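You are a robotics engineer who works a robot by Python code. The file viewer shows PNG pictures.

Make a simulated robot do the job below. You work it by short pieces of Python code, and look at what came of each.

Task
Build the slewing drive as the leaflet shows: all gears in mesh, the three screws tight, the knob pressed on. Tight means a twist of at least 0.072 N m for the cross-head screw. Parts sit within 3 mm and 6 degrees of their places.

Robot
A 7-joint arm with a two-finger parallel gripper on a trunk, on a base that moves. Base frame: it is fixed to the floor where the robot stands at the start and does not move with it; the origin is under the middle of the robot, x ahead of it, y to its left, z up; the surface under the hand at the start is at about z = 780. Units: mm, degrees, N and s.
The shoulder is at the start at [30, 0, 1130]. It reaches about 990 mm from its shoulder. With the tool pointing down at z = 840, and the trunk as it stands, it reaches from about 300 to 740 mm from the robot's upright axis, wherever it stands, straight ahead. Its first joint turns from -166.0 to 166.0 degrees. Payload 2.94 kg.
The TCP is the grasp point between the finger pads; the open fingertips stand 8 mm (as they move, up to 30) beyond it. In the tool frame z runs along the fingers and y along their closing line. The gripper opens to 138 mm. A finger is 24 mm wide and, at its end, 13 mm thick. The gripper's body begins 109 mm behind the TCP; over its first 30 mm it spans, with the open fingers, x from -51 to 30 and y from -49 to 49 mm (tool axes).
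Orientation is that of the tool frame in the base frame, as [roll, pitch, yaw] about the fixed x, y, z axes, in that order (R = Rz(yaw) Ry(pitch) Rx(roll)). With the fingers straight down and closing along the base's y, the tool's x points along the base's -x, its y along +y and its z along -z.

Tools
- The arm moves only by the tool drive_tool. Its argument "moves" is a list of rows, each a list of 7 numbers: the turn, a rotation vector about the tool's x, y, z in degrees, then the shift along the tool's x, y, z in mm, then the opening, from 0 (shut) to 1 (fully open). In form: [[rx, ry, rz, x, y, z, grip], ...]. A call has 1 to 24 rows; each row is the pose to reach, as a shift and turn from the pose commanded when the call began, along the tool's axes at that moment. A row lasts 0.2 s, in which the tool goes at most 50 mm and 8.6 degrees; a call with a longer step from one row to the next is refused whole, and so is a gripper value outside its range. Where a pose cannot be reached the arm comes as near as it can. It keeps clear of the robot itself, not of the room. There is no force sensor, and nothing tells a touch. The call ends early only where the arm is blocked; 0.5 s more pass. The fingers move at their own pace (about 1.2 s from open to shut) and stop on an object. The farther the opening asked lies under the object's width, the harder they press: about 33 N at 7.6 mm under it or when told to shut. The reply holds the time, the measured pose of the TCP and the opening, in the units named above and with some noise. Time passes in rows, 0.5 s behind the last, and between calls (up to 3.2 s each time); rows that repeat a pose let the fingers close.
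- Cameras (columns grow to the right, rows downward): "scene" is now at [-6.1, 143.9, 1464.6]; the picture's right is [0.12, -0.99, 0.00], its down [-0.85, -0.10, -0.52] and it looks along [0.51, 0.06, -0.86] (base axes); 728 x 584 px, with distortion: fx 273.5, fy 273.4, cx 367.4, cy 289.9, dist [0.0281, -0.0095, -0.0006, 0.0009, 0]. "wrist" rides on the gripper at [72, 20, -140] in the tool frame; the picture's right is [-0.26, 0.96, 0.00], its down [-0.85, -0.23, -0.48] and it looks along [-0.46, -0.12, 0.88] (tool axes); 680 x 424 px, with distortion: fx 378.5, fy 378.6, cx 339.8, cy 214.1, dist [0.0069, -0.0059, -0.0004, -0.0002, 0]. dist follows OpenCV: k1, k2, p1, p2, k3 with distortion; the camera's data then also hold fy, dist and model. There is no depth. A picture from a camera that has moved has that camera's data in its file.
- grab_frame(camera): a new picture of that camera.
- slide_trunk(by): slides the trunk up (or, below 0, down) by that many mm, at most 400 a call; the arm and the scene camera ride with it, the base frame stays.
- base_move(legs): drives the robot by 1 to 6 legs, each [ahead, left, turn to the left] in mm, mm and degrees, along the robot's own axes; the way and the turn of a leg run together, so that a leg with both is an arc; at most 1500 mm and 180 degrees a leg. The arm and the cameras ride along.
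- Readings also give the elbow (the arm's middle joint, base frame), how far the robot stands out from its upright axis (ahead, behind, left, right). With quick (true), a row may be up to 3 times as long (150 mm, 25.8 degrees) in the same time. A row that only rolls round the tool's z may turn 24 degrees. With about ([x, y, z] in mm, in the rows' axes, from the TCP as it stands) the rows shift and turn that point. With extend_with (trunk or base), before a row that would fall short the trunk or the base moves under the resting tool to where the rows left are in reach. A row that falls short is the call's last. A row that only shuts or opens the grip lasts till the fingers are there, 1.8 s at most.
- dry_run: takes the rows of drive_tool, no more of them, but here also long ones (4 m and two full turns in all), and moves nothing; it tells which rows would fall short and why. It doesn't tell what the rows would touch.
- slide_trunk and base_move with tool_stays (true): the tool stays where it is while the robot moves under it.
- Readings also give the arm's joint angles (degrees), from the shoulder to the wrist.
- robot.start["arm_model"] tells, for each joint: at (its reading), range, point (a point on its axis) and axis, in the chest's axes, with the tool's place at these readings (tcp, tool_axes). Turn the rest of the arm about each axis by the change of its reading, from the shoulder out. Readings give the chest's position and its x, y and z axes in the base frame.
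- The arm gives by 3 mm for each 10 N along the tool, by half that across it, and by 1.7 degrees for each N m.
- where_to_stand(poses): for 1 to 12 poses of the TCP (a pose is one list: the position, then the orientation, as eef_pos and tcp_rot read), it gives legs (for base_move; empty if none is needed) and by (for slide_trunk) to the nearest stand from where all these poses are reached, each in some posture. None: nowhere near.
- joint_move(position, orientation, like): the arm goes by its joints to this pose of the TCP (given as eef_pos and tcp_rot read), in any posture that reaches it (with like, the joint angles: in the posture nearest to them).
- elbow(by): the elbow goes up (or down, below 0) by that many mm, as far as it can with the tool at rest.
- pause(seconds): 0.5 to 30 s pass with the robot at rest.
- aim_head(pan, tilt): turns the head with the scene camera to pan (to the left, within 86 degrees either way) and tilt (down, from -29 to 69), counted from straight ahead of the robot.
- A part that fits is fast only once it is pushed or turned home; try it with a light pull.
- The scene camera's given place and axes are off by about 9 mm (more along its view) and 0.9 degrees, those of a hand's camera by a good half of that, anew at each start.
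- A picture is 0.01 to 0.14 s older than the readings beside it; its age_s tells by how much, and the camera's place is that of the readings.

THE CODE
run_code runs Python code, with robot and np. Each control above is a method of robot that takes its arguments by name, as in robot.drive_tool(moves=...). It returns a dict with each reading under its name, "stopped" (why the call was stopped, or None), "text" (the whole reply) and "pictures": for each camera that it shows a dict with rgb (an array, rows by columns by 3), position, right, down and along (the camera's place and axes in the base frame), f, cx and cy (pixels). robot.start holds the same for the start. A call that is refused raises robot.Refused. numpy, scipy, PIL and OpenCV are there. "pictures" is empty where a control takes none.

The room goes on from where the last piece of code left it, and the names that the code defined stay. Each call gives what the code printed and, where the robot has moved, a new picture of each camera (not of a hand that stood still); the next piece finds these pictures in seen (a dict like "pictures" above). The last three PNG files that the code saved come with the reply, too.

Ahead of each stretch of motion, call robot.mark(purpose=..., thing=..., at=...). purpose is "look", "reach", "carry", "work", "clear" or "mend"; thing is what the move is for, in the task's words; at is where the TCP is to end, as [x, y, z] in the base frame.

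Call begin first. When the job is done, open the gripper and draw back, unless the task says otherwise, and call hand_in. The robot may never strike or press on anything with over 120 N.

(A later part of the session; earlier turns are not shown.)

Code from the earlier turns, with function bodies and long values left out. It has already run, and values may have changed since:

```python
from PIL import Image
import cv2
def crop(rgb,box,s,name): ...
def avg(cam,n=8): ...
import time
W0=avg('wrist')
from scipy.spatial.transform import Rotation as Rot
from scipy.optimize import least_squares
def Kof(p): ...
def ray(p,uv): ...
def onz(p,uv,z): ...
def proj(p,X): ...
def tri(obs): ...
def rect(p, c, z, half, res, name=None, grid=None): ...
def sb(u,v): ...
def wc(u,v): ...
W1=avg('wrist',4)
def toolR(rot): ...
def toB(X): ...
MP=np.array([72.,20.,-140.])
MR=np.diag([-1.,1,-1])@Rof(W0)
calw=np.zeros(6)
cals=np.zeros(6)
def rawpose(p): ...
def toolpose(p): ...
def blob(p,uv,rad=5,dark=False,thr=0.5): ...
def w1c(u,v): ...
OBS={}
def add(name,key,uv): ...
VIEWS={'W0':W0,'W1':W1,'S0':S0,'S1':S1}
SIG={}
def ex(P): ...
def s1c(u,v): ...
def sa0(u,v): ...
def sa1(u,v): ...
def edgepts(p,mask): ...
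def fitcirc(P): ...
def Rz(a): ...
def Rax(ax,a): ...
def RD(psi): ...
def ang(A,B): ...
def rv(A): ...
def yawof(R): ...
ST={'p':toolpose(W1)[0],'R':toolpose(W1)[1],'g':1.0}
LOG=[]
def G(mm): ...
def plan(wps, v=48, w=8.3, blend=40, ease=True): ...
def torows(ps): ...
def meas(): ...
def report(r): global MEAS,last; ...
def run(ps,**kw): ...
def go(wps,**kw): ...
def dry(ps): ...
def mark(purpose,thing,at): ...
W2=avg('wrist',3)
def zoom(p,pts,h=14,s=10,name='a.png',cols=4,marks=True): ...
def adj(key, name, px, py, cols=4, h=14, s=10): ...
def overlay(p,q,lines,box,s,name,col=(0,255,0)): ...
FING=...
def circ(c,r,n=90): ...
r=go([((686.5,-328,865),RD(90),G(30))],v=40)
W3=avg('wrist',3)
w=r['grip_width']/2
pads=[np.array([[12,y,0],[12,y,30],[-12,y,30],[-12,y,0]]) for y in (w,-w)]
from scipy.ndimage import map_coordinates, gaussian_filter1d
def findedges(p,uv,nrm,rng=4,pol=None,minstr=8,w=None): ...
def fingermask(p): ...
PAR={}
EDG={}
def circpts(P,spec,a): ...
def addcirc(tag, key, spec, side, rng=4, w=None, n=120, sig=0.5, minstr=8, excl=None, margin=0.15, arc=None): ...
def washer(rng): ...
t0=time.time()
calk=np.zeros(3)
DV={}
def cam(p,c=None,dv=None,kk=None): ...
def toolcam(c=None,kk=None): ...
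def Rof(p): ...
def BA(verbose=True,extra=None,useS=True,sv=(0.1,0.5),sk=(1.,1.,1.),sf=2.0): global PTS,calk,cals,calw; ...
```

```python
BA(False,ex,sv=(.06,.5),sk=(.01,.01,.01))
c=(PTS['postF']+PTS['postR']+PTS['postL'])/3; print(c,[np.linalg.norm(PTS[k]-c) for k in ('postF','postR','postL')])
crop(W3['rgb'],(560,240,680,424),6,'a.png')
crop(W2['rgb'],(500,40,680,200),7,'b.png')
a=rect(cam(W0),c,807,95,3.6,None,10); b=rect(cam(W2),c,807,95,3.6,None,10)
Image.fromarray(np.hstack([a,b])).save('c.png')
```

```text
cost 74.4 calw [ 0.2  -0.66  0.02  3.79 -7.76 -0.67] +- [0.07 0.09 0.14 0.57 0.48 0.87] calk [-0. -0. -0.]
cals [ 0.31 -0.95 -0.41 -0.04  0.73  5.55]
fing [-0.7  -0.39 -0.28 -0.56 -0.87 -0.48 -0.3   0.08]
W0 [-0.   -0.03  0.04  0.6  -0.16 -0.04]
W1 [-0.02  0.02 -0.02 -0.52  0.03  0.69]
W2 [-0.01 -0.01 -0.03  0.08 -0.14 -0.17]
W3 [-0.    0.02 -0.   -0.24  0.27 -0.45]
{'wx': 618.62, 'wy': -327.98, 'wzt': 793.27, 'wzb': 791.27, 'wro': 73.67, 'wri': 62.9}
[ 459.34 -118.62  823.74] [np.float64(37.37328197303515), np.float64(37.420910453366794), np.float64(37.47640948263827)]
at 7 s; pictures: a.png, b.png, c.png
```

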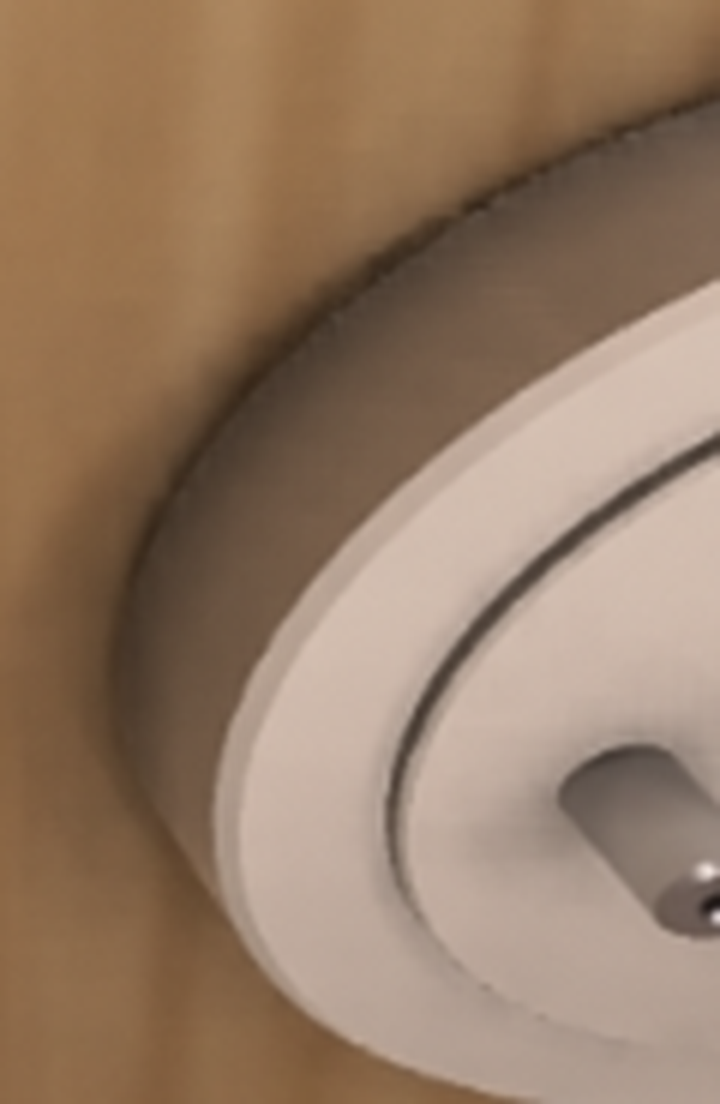

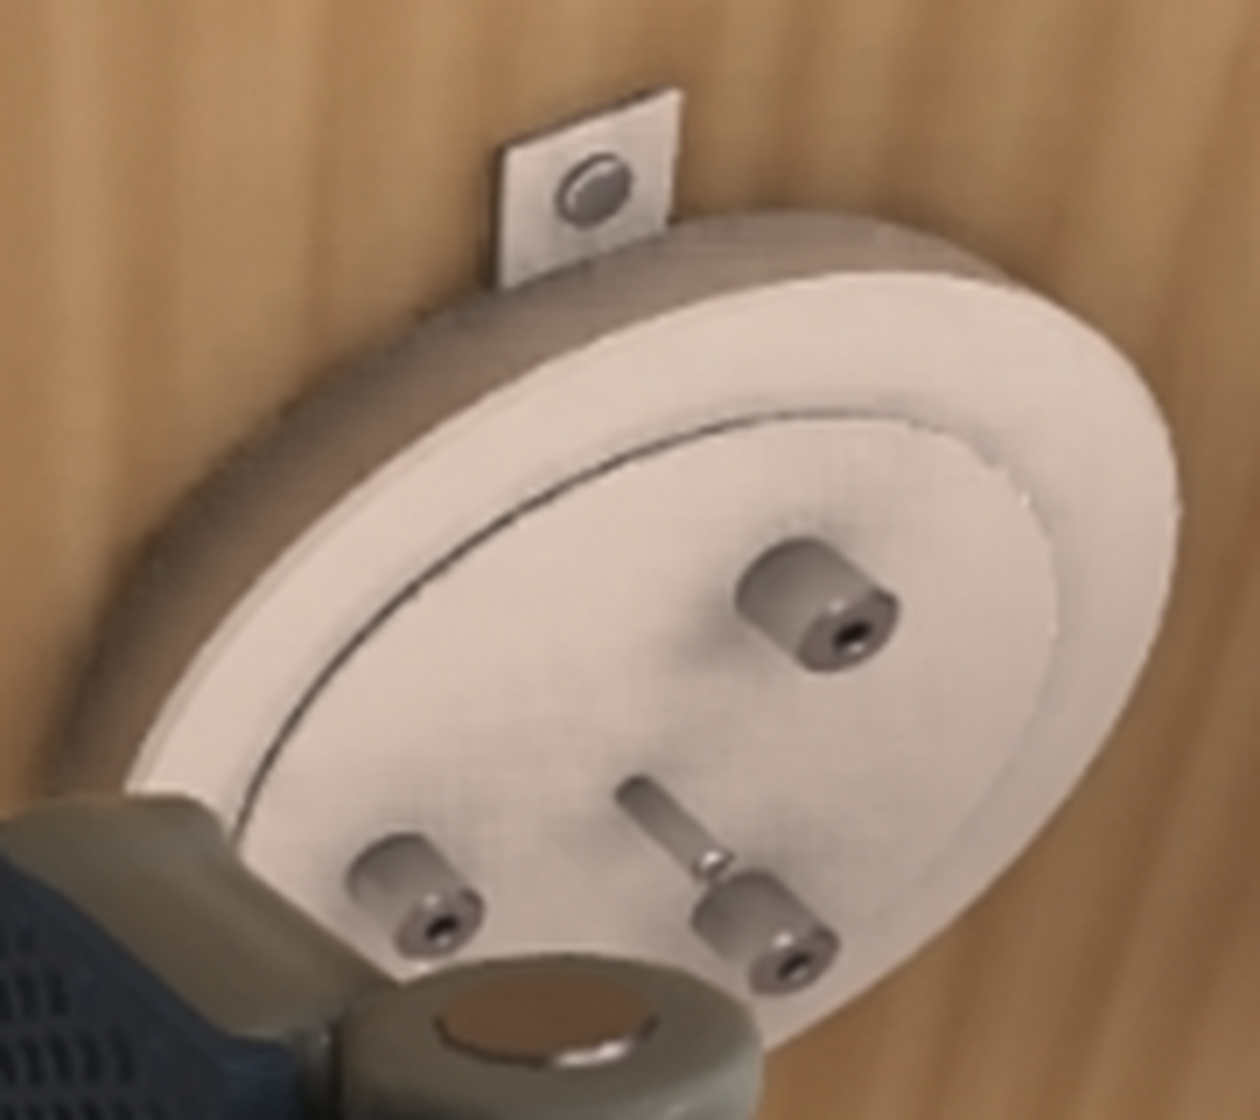

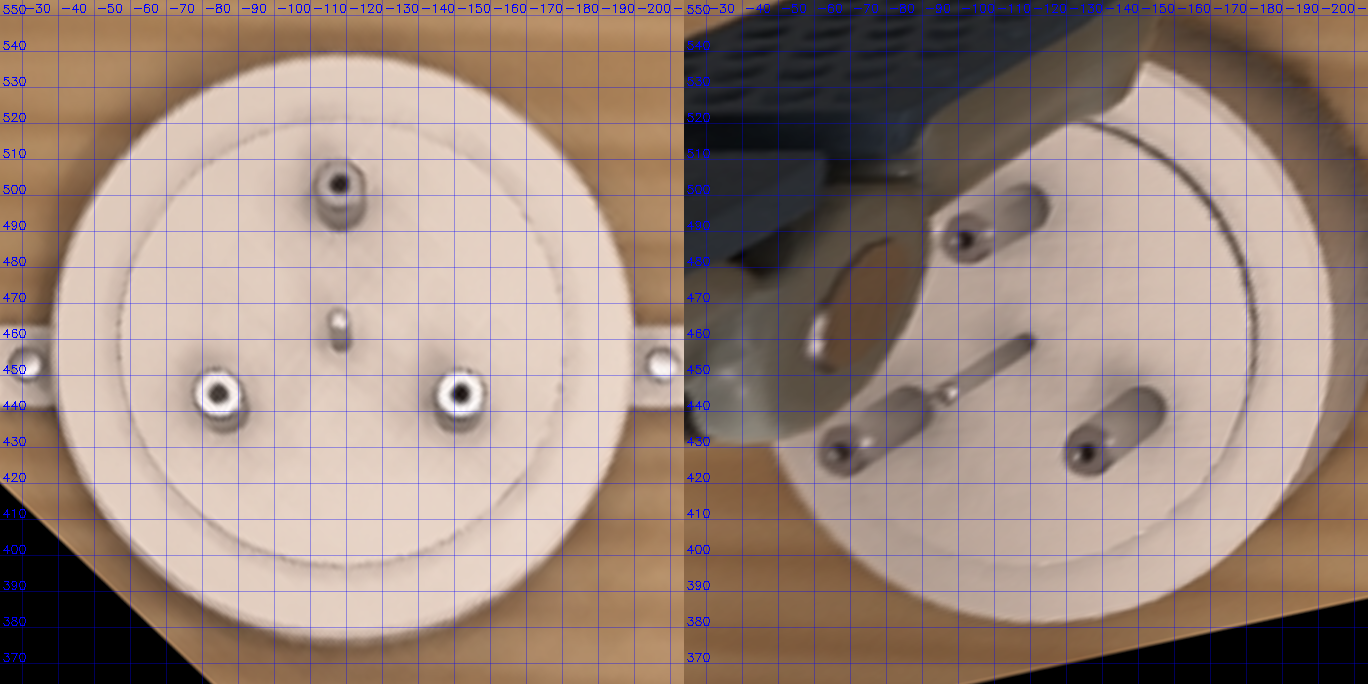

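```python
PAR.update(bx=c[0],by=c[1],bro=81.,bzc=802.,bzt=779.,bsr=62.3,bsz=804.,pr=6.8,pzb=806.5)
W2['excl']=[[(490,150),(532,150),(548,172),(600,172),(612,200),(680,240),(680,424),(540,424)]]
for k in ('W0','W1','W2','W3'):
    addcirc('bo',k,('bx','by','bro','bzc'),0,3,w=(-.3,-.5,-1),sig=0.7)
for k in ('W2','W3'):
    for nm,a0 in (('F',0),('L',120),('R',240)):
        addcirc('pb'+nm,k,(lambda P,a0=a0:P['bx']+37.5*np.cos(np.radians(a0)),lambda P,a0=a0:P['by']+37.5*np.sin(np.radians(a0)),'pr','pzb'),-1,3,w=(.5,.5,.5),n=24)
    addcirc('bs',k,('bx','by','bsr','bsz'),-1,3,w=(.5,.5,.5),margin=1.8,minstr=15)
def ex(P):
    o=[(P['holdL'][2]-P['holdR'][2])/.5,(P['scr1'][2]-P['scr3'][2])/1,(P['spH1'][2]-P['spH2'][2])/.5,(P['postF'][2]-P['postR'][2])/.2,(P['postF'][2]-P['postL'][2])/.2]
    c=(P['postF']+P['postR']+P['postL'])/3
    o+=[(c[0]-P['bx'])/.1,(c[1]-P['by'])/.1]+[(np.linalg.norm(P[k]-c)-37.5)/.1 for k in ('postF','postR','postL')]
    return np.array(o)
BA(['postF','postR','postL','holdL','lugR','barA','gearB0'],ex,sv=(.06,.5),sk=(.01,.01,.01))
def basemodel():
    bx,by=PAR['bx'],PAR['by']; L=[circ((bx,by,PAR['bzc']),PAR['bro']),circ((bx,by,PAR['bsz']),PAR['bsr']),(circ((bx,by,PAR['pzb']),PAR['bsr']),(255,0,0)),circ((bx,by,780),PAR['bro'])]
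    for k in ('postF','postR','postL'): L+=[circ(PTS[k],PAR['pr']),circ((*PTS[k][:2],PAR['pzb']),PAR['pr'])]
    L+=[circ((bx,by,PAR['pzb']),3),circ((bx,by,832),3)]
    return L
overlay(W3,cam(W3),basemodel(),(560,240,680,424),6,'a.png');overlay(W2,cam(W2),basemodel(),(500,40,680,200),7,'b.png');
```

```text
cost 96.3 calw [ 0.29 -0.7   0.02  4.04 -7.44 -0.57] +- [0.05 0.08 0.11 0.51 0.45 0.81] calk [-0. -0. -0.]
cals [ 0.27 -0.97 -0.34 -0.09  0.6   4.99]
fing [-1.04 -0.51 -0.6  -0.61 -1.1  -0.75 -0.45 -0.09]
W0 [ 0.   -0.06  0.03  0.56 -0.16  0.18]
W1 [-0.    0.01 -0.01 -0.34  0.04  0.67]
W2 [ 0.02 -0.   -0.04  0.06 -0.27 -0.1 ]
W3 [-0.06 -0.02  0.02 -0.36  0.36 -0.72]
{'wx': 618.46, 'wy': -327.93, 'wzt': 792.7, 'wzb': 790.82, 'wro': 73.71, 'wri': 62.89, 'bx': 459.02, 'by': -118.42, 'bro': 81.81, 'bzc': 801.85, 'bzt': 779.0, 'bsr': 63.57, 'bsz': 804.93, 'pr': 6.7, 'pzb': 806.77}
{'wotW0': (66, -0.05, 0.06), 'wobW0': (48, -0.01, 0.07), 'witW0': (50, -0.02, 0.08), 'wibW0': (64, -0.06, 0.15), 'wotW1': (68, 0.03, 0.05), 'wobW1': (45, -0.03, 0.09), 'witW1': (46, 0.13, 0.13), 'wibW1': (67, -0.01, 0.1), 'wotW2': (56, -0.0, 0.04), 'witW2': (4, -0.08, 0.08), 'wibW2': (55, -0.1, 0.12), 'wotW3': (66, 0.07, 0.08), 'wobW3': (13, -0.6, 0.6), 'witW3': (24, 0.31, 0.31), 'wibW3': (64, -0.16, 0.38), 'boW0': (120, -0.01, 0.09), 'boW1': (67, 0.06, 0.13), 'boW2': (75, -0.09, 0.11), 'boW3': (40, -0.03, 0.08), 'pbFW2': (11, -0.12, 0.12), 'pbLW2': (11, -0.19, 0.19), 'pbRW2': (12, -0.02, 0.05), 'bsW2': (23, -0.05, 0.06), 'pbFW3': (11, 0.15, 0.15), 'bsW3': (15, 0.01, 0.06)}
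lugR [ 458.58 -211.21  783.01] {'W0': 0.47, 'W1': 0.47, 'S0': 0.62, 'S1': 0.38, 'W2': 0.2}
holdL [ 469.09 -295.53  778.04] {'W0': 0.03, 'W1': 0.03, 'S0': 0.18, 'S1': 0.12}
postF [ 496.59 -118.45  823.31] {'W0': 0.19, 'W1': 0.03, 'S1': 0.13, 'W2': 0.19}
postR [ 440.41 -150.88  823.33] {'W0': 0.18, 'W1': 0.1, 'S1': 0.29, 'W2': 0.08}
gearB0 [ 645.91 -193.21  790.31] {'W0': 0.18, 'W1': 0.17, 'S0': 0.1, 'S1': 0.21, 'W2': 0.05}
barA [ 587.93 -241.81  786.68] {'W0': 0.61, 'W1': 0.51, 'W2': 0.2, 'W3': 0.43}
postL [440.31 -85.93 823.32] {'S0': 0.18, 'S1': 0.48, 'W0': 0.4, 'W2': 0.09}
at 7 s; pictures: a.png, b.png
```

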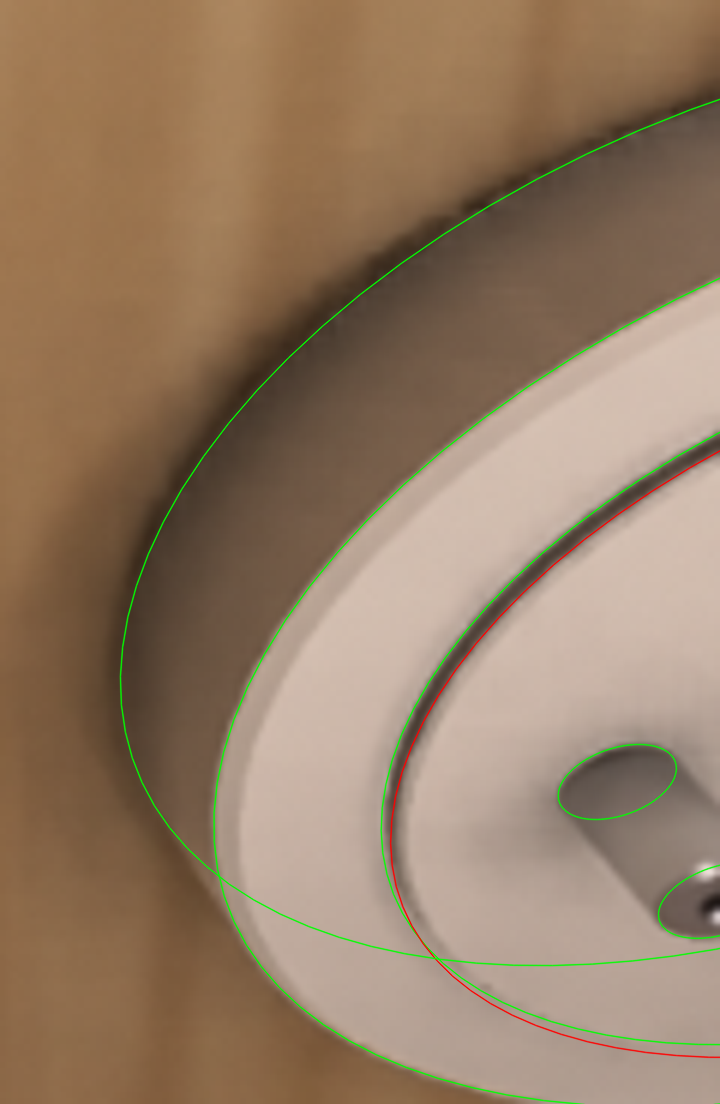

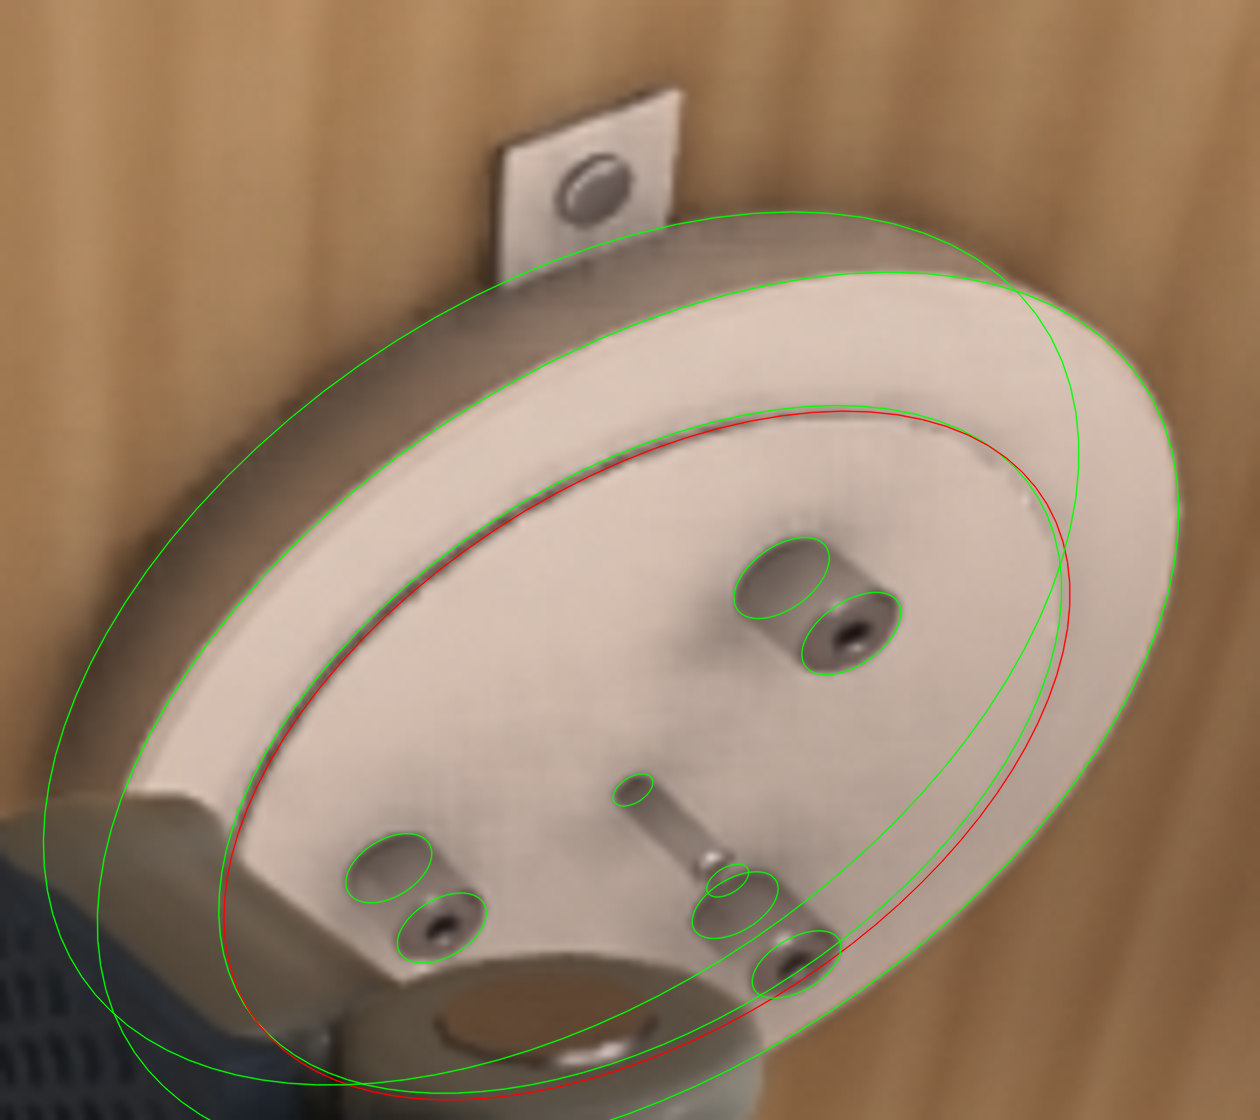

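```python
def truepose(p):
    tp,Rt=toolpose(p); dv=DV.get(p.get('key'))
    if dv is not None: tp=tp+dv[3:]; Rt=Rot.from_rotvec(np.radians(dv[:3])).as_matrix()@Rt
    return tp,Rt
def grip(g,n=1):
    return run([(ST['p'],ST['R'],g)]*n)
off=truepose(W3)[0]-ST['p']; print(off)
mark('reach','washer ring',(686.2,-327.9,818))
ps=plan([(np.array([686.2,-327.9,818])-off,RD(90.2),G(24))],v=20)
ps+=[(ps[-1][0],ps[-1][1],0.0)]
r=run(ps)
W4=avg('wrist',2)
overlay(W4,cam(W4),[circ((PAR['wx'],PAR['wy'],PAR['wzt']),PAR['wro']),circ((PAR['wx'],PAR['wy'],PAR['wzt']),PAR['wri'])],(250,0,680,330),3,'b.png');
```

```text
[-1.14 -1.02 -0.95]
t 8.4 stopped None | tcp [ 686.63 -327.06  817.94] yaw 90.25 | meas-cmd [-0.71 -0.18 -1.02] [0.13 0.08 0.05] | grip 11.9 | q [9.5, 54.1, -4.2, 80.5, 4.9, 45.6, -105.9]
at 8 s; pictures: scene, wrist, b.png
```

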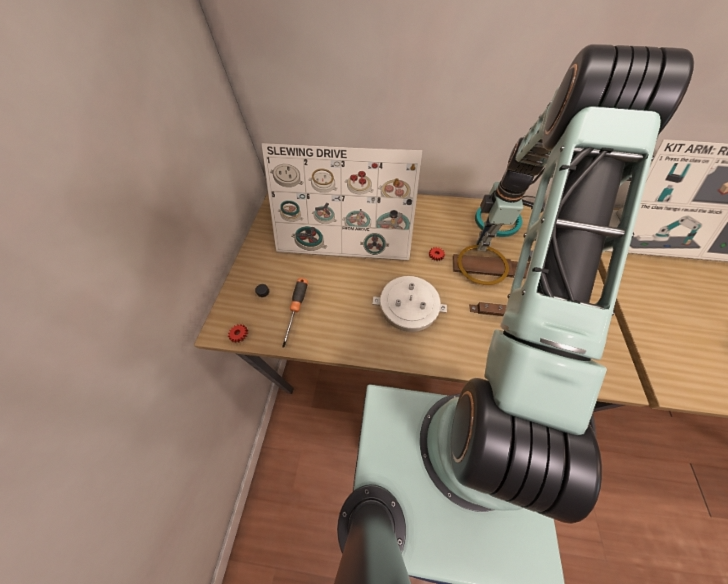

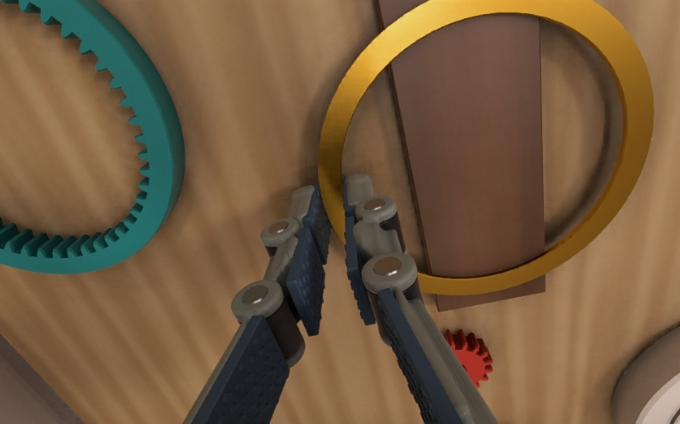

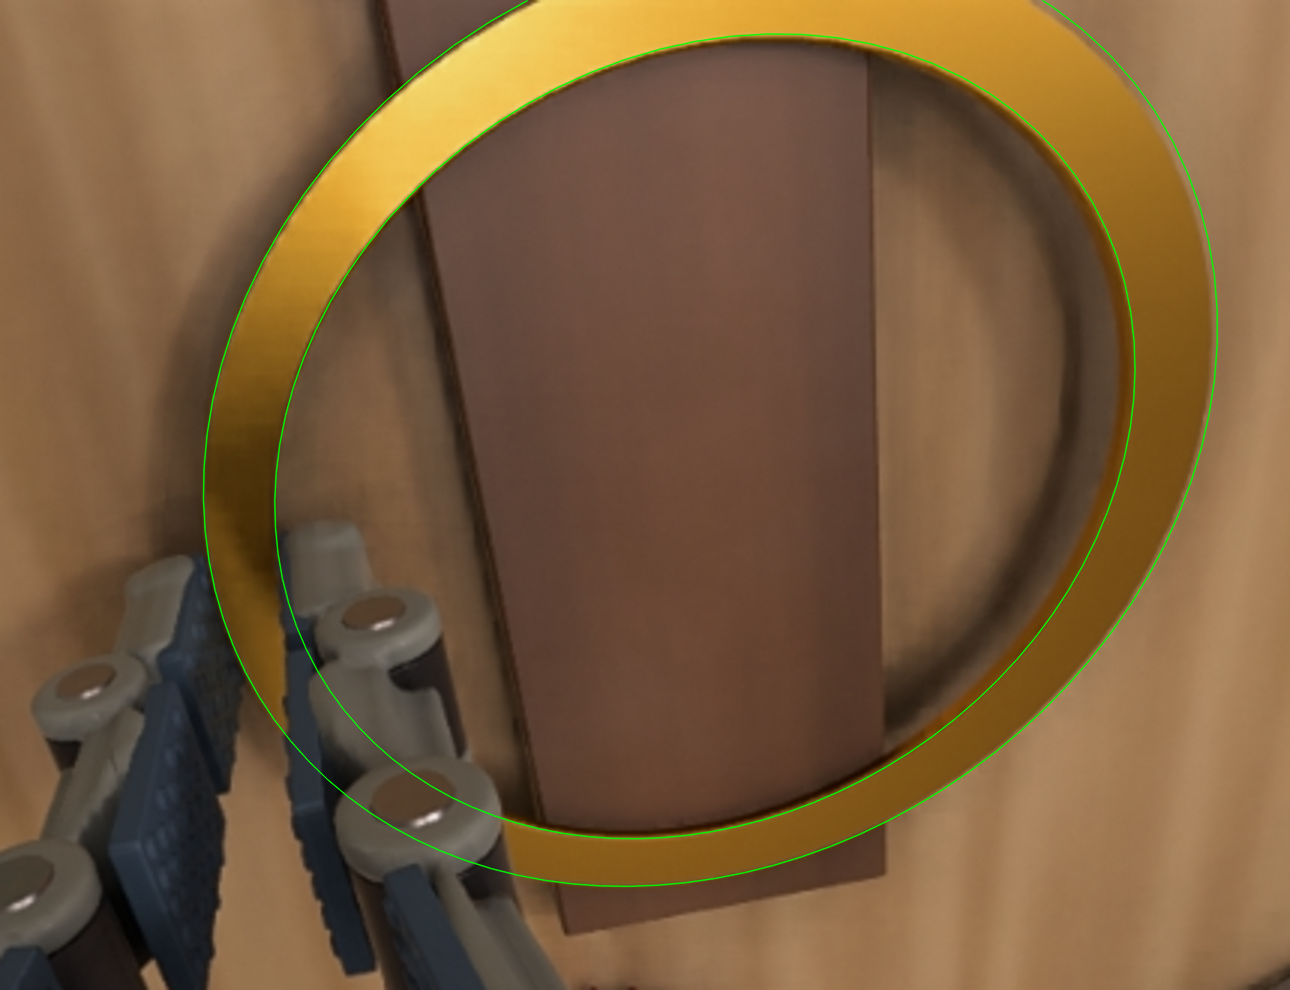

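```python
C=np.array([PAR['bx'],PAR['by'],0.])
def pol(r,a,z=0): return np.array([r*np.cos(np.radians(a)),r*np.sin(np.radians(a)),z])
tg=C+pol(67.7,-60,855)
mark('carry','washer ring',C+pol(67.7,-60,837))
r=go([((686,-327,895),RD(88),0,35),(C+pol(67.7,-60,895),RD(32),0),(tg+[.7,.2,.8],RD(30),0,25)],blend=45)
W5=avg('wrist',3); VIEWS['W5']=W5
overlay(W5,cam(W5),basemodel(),(250,0,680,330),3,'b.png');
```

```text
t 11.2 stopped None | tcp [ 492.49 -177.28  854.59] yaw 29.92 | meas-cmd [-1.07 -0.43 -1.21] [ 0.27  0.24 -0.08] | grip 11.9 | q [-17.8, 29.1, -15.8, 126.7, 17.6, 26.5, -42.1]
at 11 s; pictures: scene, wrist, b.png
```

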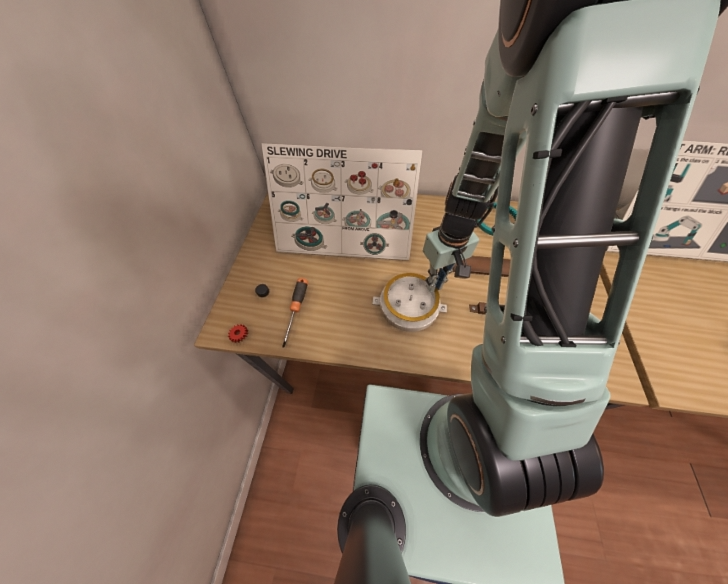

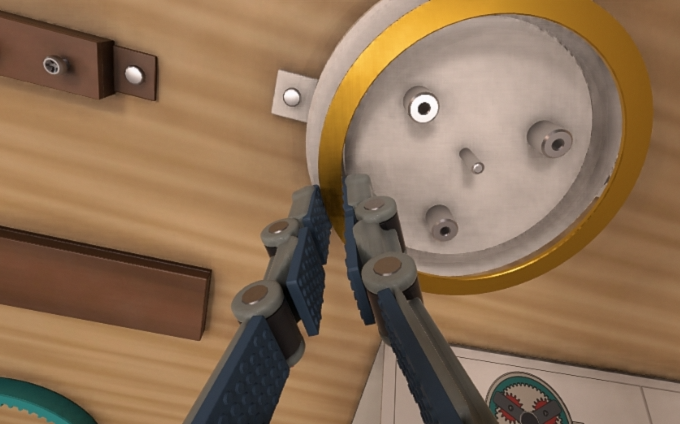

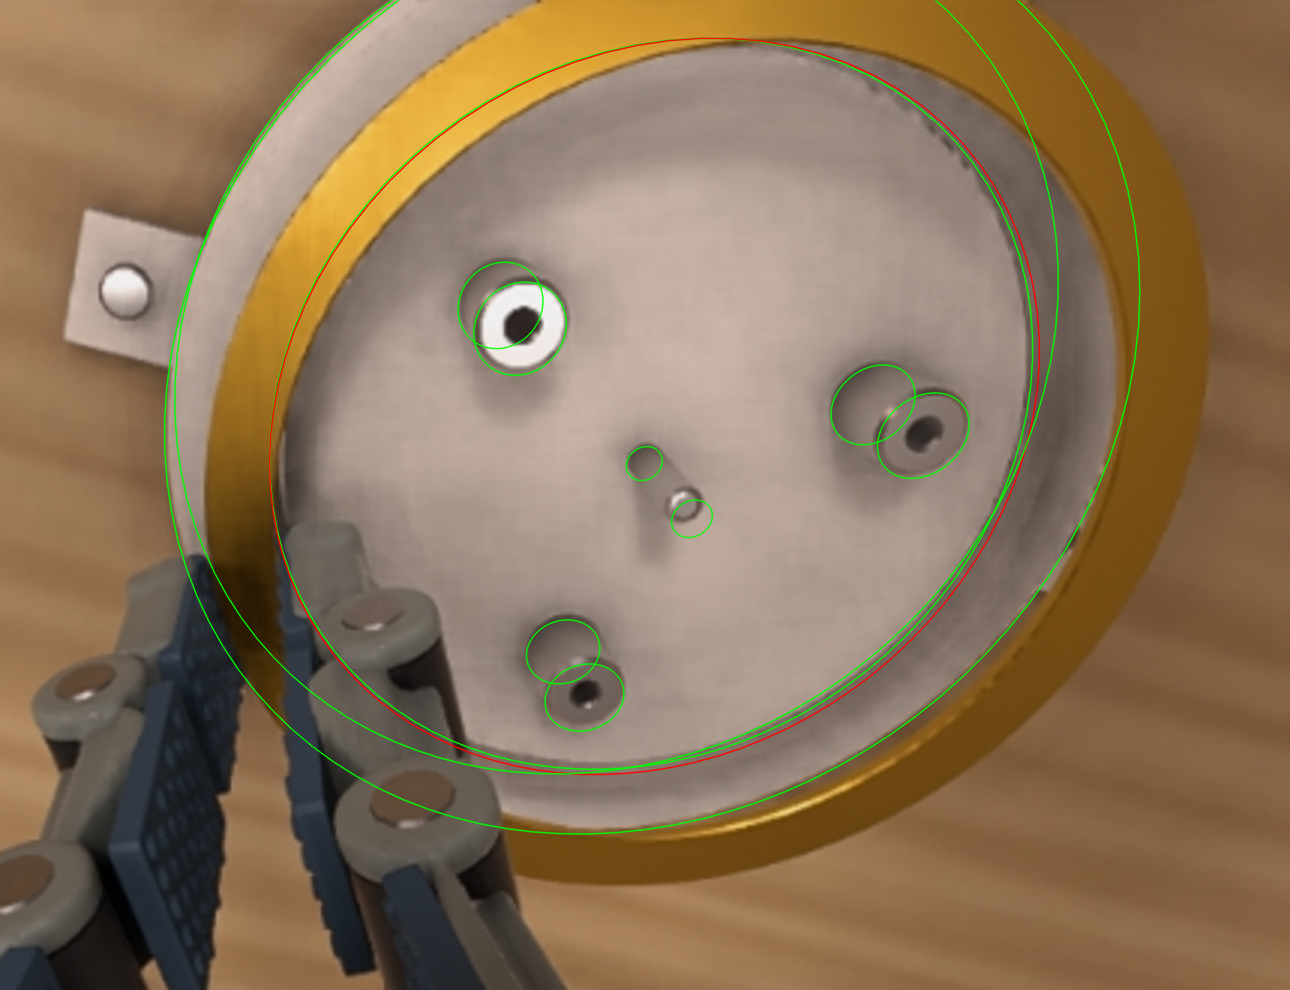

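```python
def fitrigid(p,q,curves,x0,prior,rngs=(5,2.5,1.5),excl=None,sig=0.3,verbose=True,R0=np.eye(3)):
    # curves: list of (pts(N,3) in object frame, normals(N,3), side, colour weights). object pose: pos=x[:3], R=rotvec(x[3:6])@R0 in q's frame
    x=np.array(x0,float); x0=x.copy(); prior=np.array(prior,float)
    def tf(x,P): return P@(Rot.from_rotvec(np.radians(x[3:6])).as_matrix()@R0).T+x[:3]
    for rng in rngs:
        A=[];E=[];Nn=[]
        for P,N,side,w in curves:
            X=tf(x,P); no=tf(x,P+N)-X; d=X-q['position']; fac=(no*d).sum(1)/np.linalg.norm(d,axis=1)
            m=np.ones(len(P),bool) if side==0 else fac*side>0.05
            uv=proj(q,X); ax=tf(x,P+[0,0,1])-X; T=np.cross(ax,no); t=proj(q,X+T*.05)-uv; t/=np.linalg.norm(t,axis=1)[:,None]; nr=np.c_[t[:,1],-t[:,0]]
            nr*=np.sign((nr*(proj(q,X+no*.05)-uv)).sum(1))[:,None]
            e,ok=findedges(p,uv,nr,rng,w=w,minstr=5); m&=ok
            for poly in (excl or []): m&=np.array([cv2.pointPolygonTest(np.array(poly,np.float32),(float(a),float(b)),False)<0 for a,b in e])
            A.append(P[m]);E.append(e[m]);Nn.append(nr[m])
        A=np.vstack(A);E=np.vstack(E);Nn=np.vstack(Nn)
        f=lambda x:np.r_[((proj(q,tf(x,A))-E)*Nn).sum(1)/sig,(x-x0)/prior]
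        s=least_squares(f,x,loss='cauchy'); x=s.x
    rr=f(x)[:len(A)]*sig; sd=np.sqrt(np.diag(np.linalg.pinv(s.jac.T@s.jac)))
    if verbose: print('fit',x,'+-',sd,'n',len(A),'med|r| %.2f'%np.median(abs(rr)))
    return x,[tf(x,c[0]) for c in curves]
def ringc(r,z,n=120,c=(0,0)):
    a=np.linspace(0,2*np.pi,n,endpoint=False); N=np.c_[np.cos(a),np.sin(a),0*a]; return N*r+[c[0],c[1],z],N
FEX=[[(338,170),(375,168),(405,215),(425,275),(505,424),(180,424),(228,300),(290,182),(335,178)]]
wcur=[(*ringc(73.7,0),0,None),(*ringc(62.9,0),-1,None),(*ringc(62.9,2.8),1,None)]
for p in (W4,W5): xw,L=fitrigid(p,toolcam(),wcur,[0,67.7,25.5,0,0,0],[5,5,5,5,5,.01],excl=FEX)
overlay(W5,toolcam(),L,(250,0,680,330),3,'b.png');
for n in ('postF','postR','postL'): add(n,'W5',blob(W5,proj(cam(W5),PTS[n]),6.5,True,0.45))
OBS['lugR'].pop('W2',None)
add('lugC1','W5',(250+85.5/3-.5,209.5/3-.5)); add('lugC2','W5',(250+64.5/3-.5,339.5/3-.5))
for nm,a0 in (('F',0),('L',120),('R',240)):
    addcirc('pb'+nm,'W5',(lambda P,a0=a0:P['bx']+37.5*np.cos(np.radians(a0)),lambda P,a0=a0:P['by']+37.5*np.sin(np.radians(a0)),'pr','pzb'),-1,2,w=(.5,.5,.5),n=24)
addcirc('bo','W5',('bx','by','bro','bzc'),0,2,w=(-.3,-.5,-1),sig=0.7,arc=(220,290))
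BA(['postF','postR','postL'],ex,sv=(.06,.5),sk=(.01,.01,.01))
tp,Rt=truepose(W5); Rw=Rt@Rot.from_rotvec(np.radians(xw[3:])).as_matrix(); print(tp+Rt@xw[:3],Rw[:,2]*57.3)
```

```text
fit [ 0.19 68.13 26.42 -0.01 -0.38 -0.  ] +- [0.04 0.06 0.13 0.11 0.11 0.01] n 157 med|r| 0.27
fit [ 0.09 67.99 26.71 -0.05 -0.31 -0.  ] +- [0.04 0.07 0.12 0.1  0.09 0.01] n 144 med|r| 0.24
cost 102.4 calw [ 0.29 -0.69 -0.05  3.86 -7.5  -0.85] +- [0.05 0.07 0.08 0.45 0.43 0.76] calk [-0. -0. -0.]
cals [ 0.27 -0.95 -0.39 -0.48  1.44  4.32]
fing [-0.44 -0.61 -0.13 -0.75 -0.9  -0.31 -0.34  0.24]
W0 [-0.   -0.06  0.03  0.42 -0.16  0.16]
W1 [ 0.01  0.01 -0.01 -0.4   0.18  0.64]
W2 [ 0.02  0.   -0.04  0.05 -0.29 -0.15]
W3 [-0.07 -0.03  0.01 -0.3   0.3  -1.1 ]
W5 [-0.   -0.01  0.01  0.2  -0.08  0.49]
{'wx': 618.59, 'wy': -328.15, 'wzt': 792.1, 'wzb': 790.23, 'wro': 73.84, 'wri': 63.0, 'bx': 458.66, 'by': -118.45, 'bro': 81.93, 'bzc': 801.2, 'bzt': 779.0, 'bsr': 63.69, 'bsz': 804.32, 'pr': 6.88, 'pzb': 806.29}
{'wotW0': (66, -0.04, 0.06), 'wobW0': (48, -0.01, 0.07), 'witW0': (50, -0.02, 0.07), 'wibW0': (64, -0.06, 0.14), 'wotW1': (68, 0.04, 0.05), 'wobW1': (45, -0.02, 0.09), 'witW1': (46, 0.13, 0.13), 'wibW1': (67, -0.01, 0.1), 'wotW2': (56, 0.0, 0.04), 'witW2': (4, -0.07, 0.07), 'wibW2': (55, -0.1, 0.11), 'wotW3': (66, 0.06, 0.08), 'wobW3': (13, -0.59, 0.59), 'witW3': (24, 0.32, 0.32), 'wibW3': (64, -0.18, 0.4), 'boW0': (120, -0.02, 0.09), 'boW1': (67, 0.05, 0.13), 'boW2': (75, -0.08, 0.09), 'boW3': (40, -0.01, 0.06), 'pbFW2': (11, -0.08, 0.12), 'pbLW2': (11, -0.18, 0.18), 'pbRW2': (12, -0.02, 0.1), 'bsW2': (23, -0.05, 0.07), 'pbFW3': (11, 0.12, 0.12), 'bsW3': (15, 0.01, 0.05), 'pbFW5': (10, -0.1, 0.1), 'pbLW5': (11, 0.04, 0.13), 'pbRW5': (9, 0.04, 0.12), 'boW5': (20, 0.13, 0.29)}
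postF [ 496.24 -118.5   822.6 ] {'W0': 0.26, 'W1': 0.12, 'S1': 0.13, 'W2': 0.08, 'W5': 0.15}
postR [ 440.05 -150.92  822.65] {'W0': 0.22, 'W1': 0.1, 'S1': 0.27, 'W2': 0.04, 'W5': 0.04}
postL [440.   -85.95 822.63] {'S0': 0.25, 'S1': 0.47, 'W0': 0.33, 'W2': 0.09, 'W5': 0.17}
[ 458.59 -118.36  828.78] [  0.02   0.47 -57.3 ]
at 11 s; pictures: b.png
```

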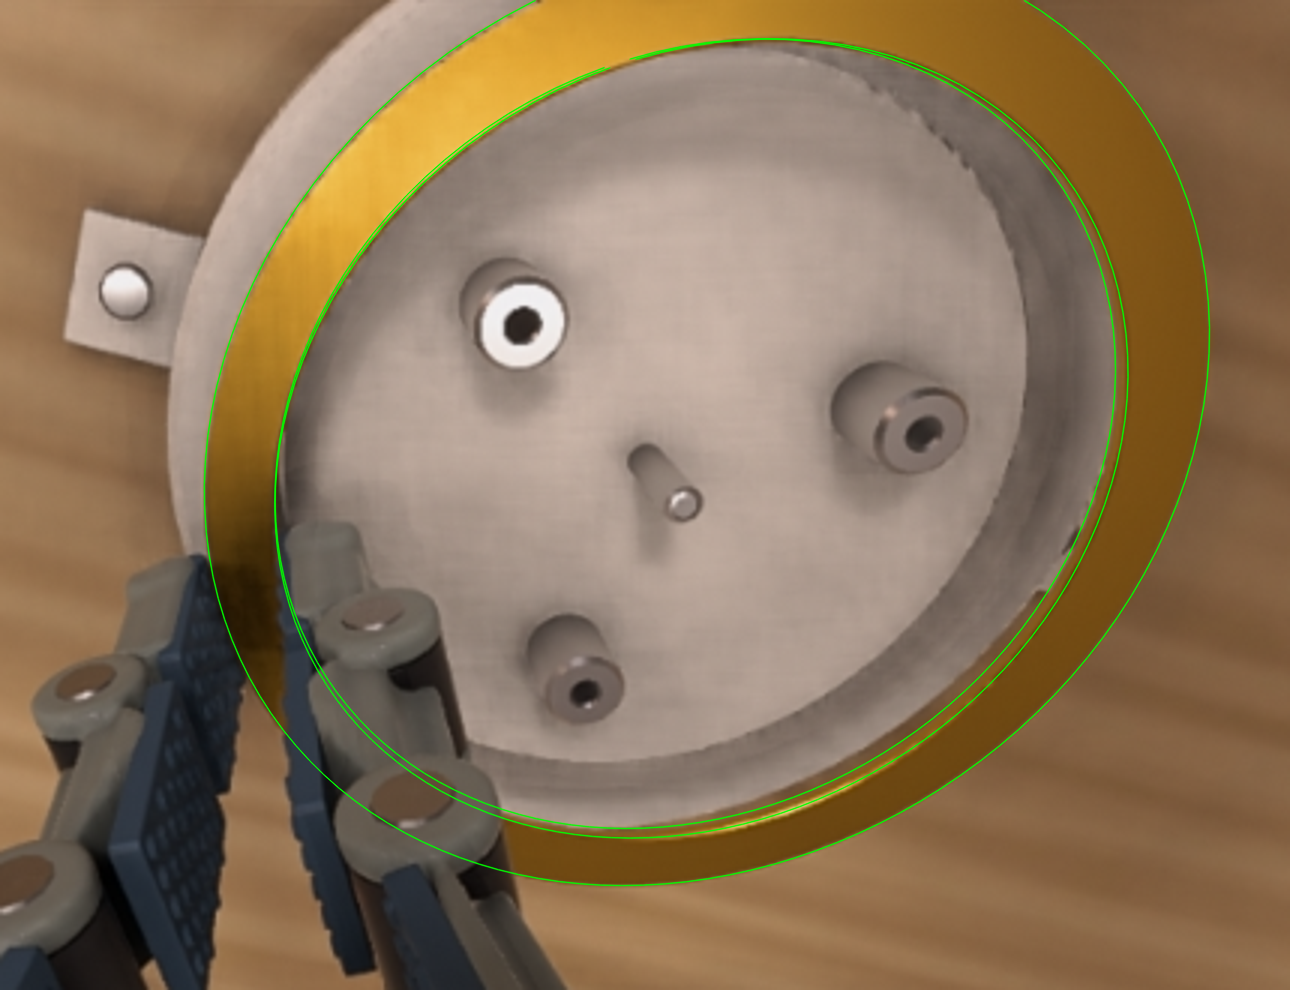

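```python
def retarget(view,tp2,Rt2):
    tp,Rt=truepose(view) if isinstance(view,dict) else view
    return ST['p']+(np.array(tp2)-tp), Rt2@Rt.T@ST['R']
def locate(p,pts,uvs,edges=None,sig=0.25,sv=(.06,.6),verbose=True):
    # refine the pose of one wrist view from known world points
    pts=np.array(pts);uvs=np.array(uvs); svv=np.repeat(sv,3)
    f=lambda d:np.r_[((proj(cam(p,dv=d),pts).reshape(-1,2)-uvs)/sig).ravel(),d/svv]
    s=least_squares(f,np.zeros(6),loss='soft_l1')
    if 'key' not in p: p['key']='V%d'%len(DV)
    DV[p['key']]=s.x
    if verbose: print('dv',s.x,'res',(f(s.x)[:-6]*sig))
def locposts(p,names=('postF','postR','postL'),rad=None,**kw):
    q=cam(p); uv=[]
    for n in names:
        rr=rad or 3.2*q['f']/((PTS[n]-q['position'])@q['along'])
        uv.append(blob(p,proj(q,PTS[n]),rr,True,0.45))
    locate(p,[PTS[n] for n in names],uv,**kw)
C=np.array([PAR['bx'],PAR['by'],0.])
Rwd=Rax(pol(1,30),-1.3)@RD(30); print('far side dz',(Rwd@[0,135,0])[2])
Rin=Rot.from_rotvec(np.radians(xw[3:])).as_matrix()
Rt2=Rwd@Rin.T; tp2=C+[0,0,808.0]-Rt2@xw[:3]
pc,Rc=retarget(W5,tp2,Rt2); print(tp2,pc)
r=go([(pc,Rc,0)],v=7)
W6=avg('wrist',2); locposts(W6)
xw2,L=fitrigid(W6,toolcam(),wcur,xw,[5,5,5,5,5,.01],excl=FEX)
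tp,Rt=truepose(W6); Rw=Rt@Rot.from_rotvec(np.radians(xw2[3:])).as_matrix(); print(tp+Rt@xw2[:3],Rw[:,2]*57.3,C)
crop(W6['rgb'],(250,0,680,330),3,'a.png')
```

```text
far side dz -3.0627900323254837
[ 492.54 -176.65  836.31] [ 493.41 -176.14  837.03]
t 12.3 stopped None | tcp [ 491.51 -176.76  837.22] yaw 29.92 | meas-cmd [-1.91 -0.62  0.2 ] [ 0.12  0.03 -0.15] | grip 11.9 | q [-19.3, 31.7, -15.9, 127.2, 17.6, 22.6, -40.6]
dv [-0.01 -0.01 -0.01  0.86  0.42 -0.07] res [ 0.08  0.15  0.12 -0.1  -0.2   0.01]
fit [-0.05 67.76 26.36 -0.04  0.25 -0.  ] +- [0.06 0.06 0.11 0.09 0.11 0.01] n 133 med|r| 0.17
[ 458.91 -118.29  808.93] [  0.37  -1.57 -57.28] [ 458.66 -118.45    0.  ]
at 12 s; pictures: scene, wrist, a.png
```

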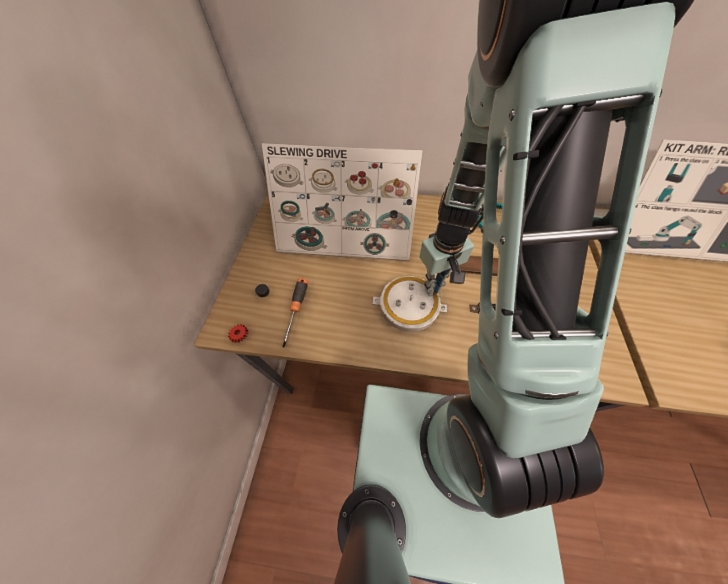

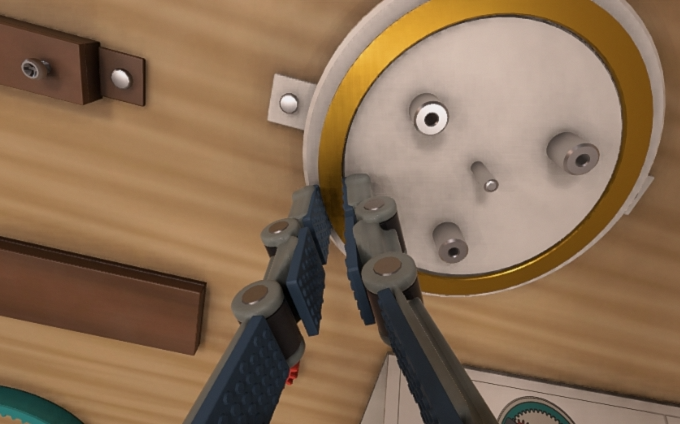

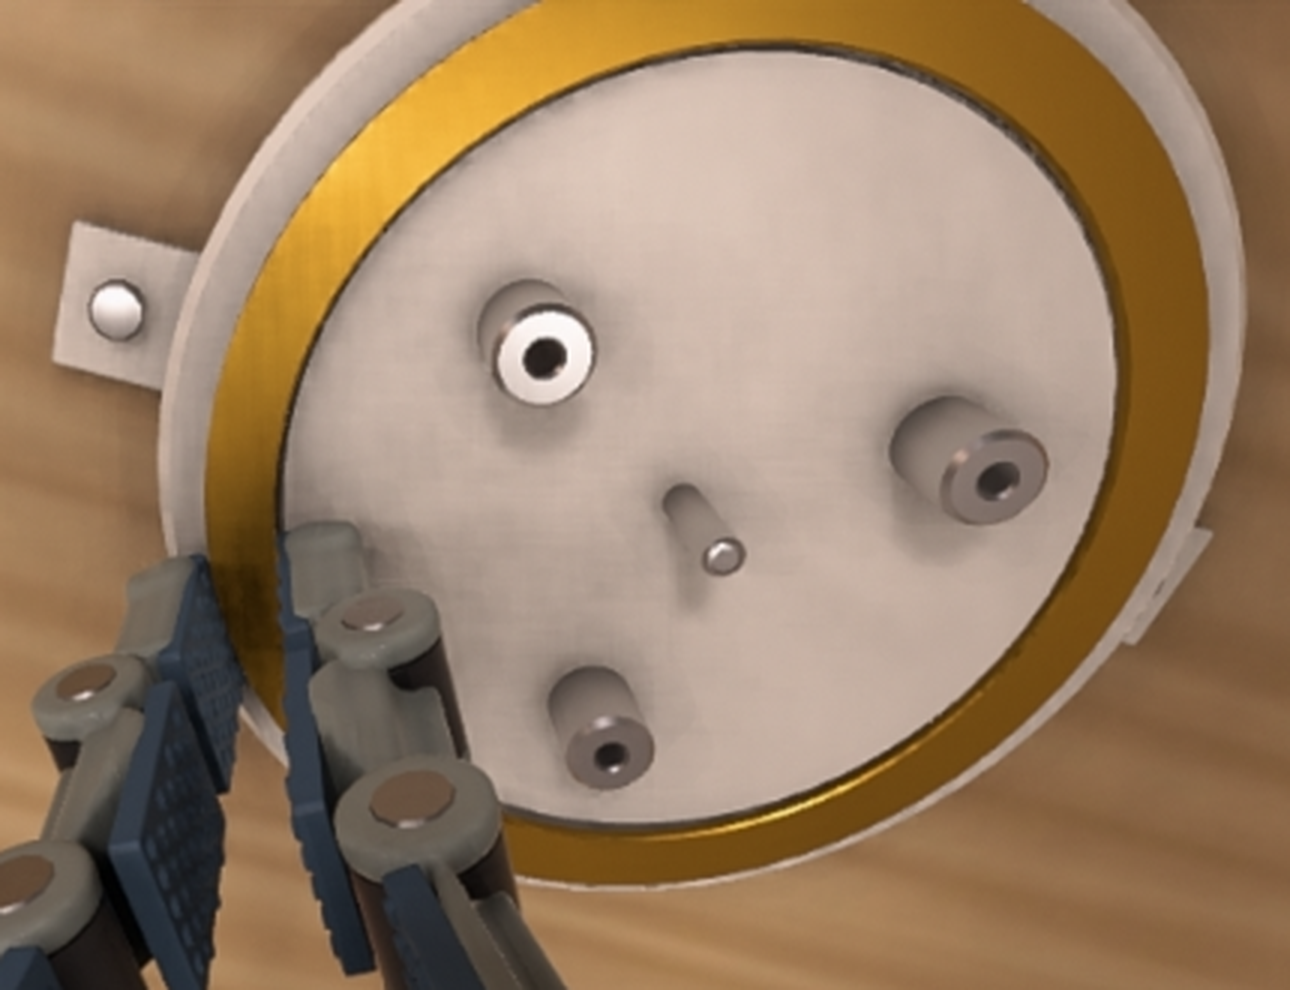

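```python
mark('clear','washer ring',(505,-180,880))
p0=ST['p'].copy();R0=ST['R'].copy()
ps=[(p0+[0,0,.6],R0,G(19))]*3
ST_=dict(ST); ST['g']=G(19); ST['p']=ps[-1][0]
ps+=plan([(p0+[0,0,22],R0,G(21),15),(np.array([505,-180,882]),RD(25),G(50))],blend=10); ST.update(ST_)
r=run(ps)
W7=avg('wrist',3); locposts(W7)
xx,L=fitrigid(W7,cam(W7),[(*ringc(73.8,0),0,None),(*ringc(63,0),-1,None)],[*C[:2],806,0,0,0],[5,5,5,5,5,.01],excl=[[(350,160),(425,160),(560,424),(360,424)]])
overlay(W7,cam(W7),L,(250,0,680,330),3,'b.png'); crop(W7['rgb'],(250,0,680,330),3,'a.png')
rect(cam(W1),PTS['gearB0'],790.3,32,12,'c.png')
```

```text
t 14.3 stopped None | tcp [ 504.95 -180.03  882.56] yaw 25.07 | meas-cmd [-0.05 -0.03  0.56] [ 0.22 -0.17  0.07] | grip 49.5 | q [-21.5, 26.8, -20.9, 124.6, 18.3, 31.3, -38.3]
dv [-0.01 -0.    0.01 -0.41 -0.58 -0.97] res [ 0.15 -0.1  -0.07 -0.05 -0.07  0.08]
fit [ 458.98 -118.33  806.18    0.07    0.17   -0.  ] +- [0.12 0.04 0.19 0.2  0.17 0.01] n 82 med|r| 0.07
at 14 s; pictures: scene, wrist, b.png, a.png, c.png
```

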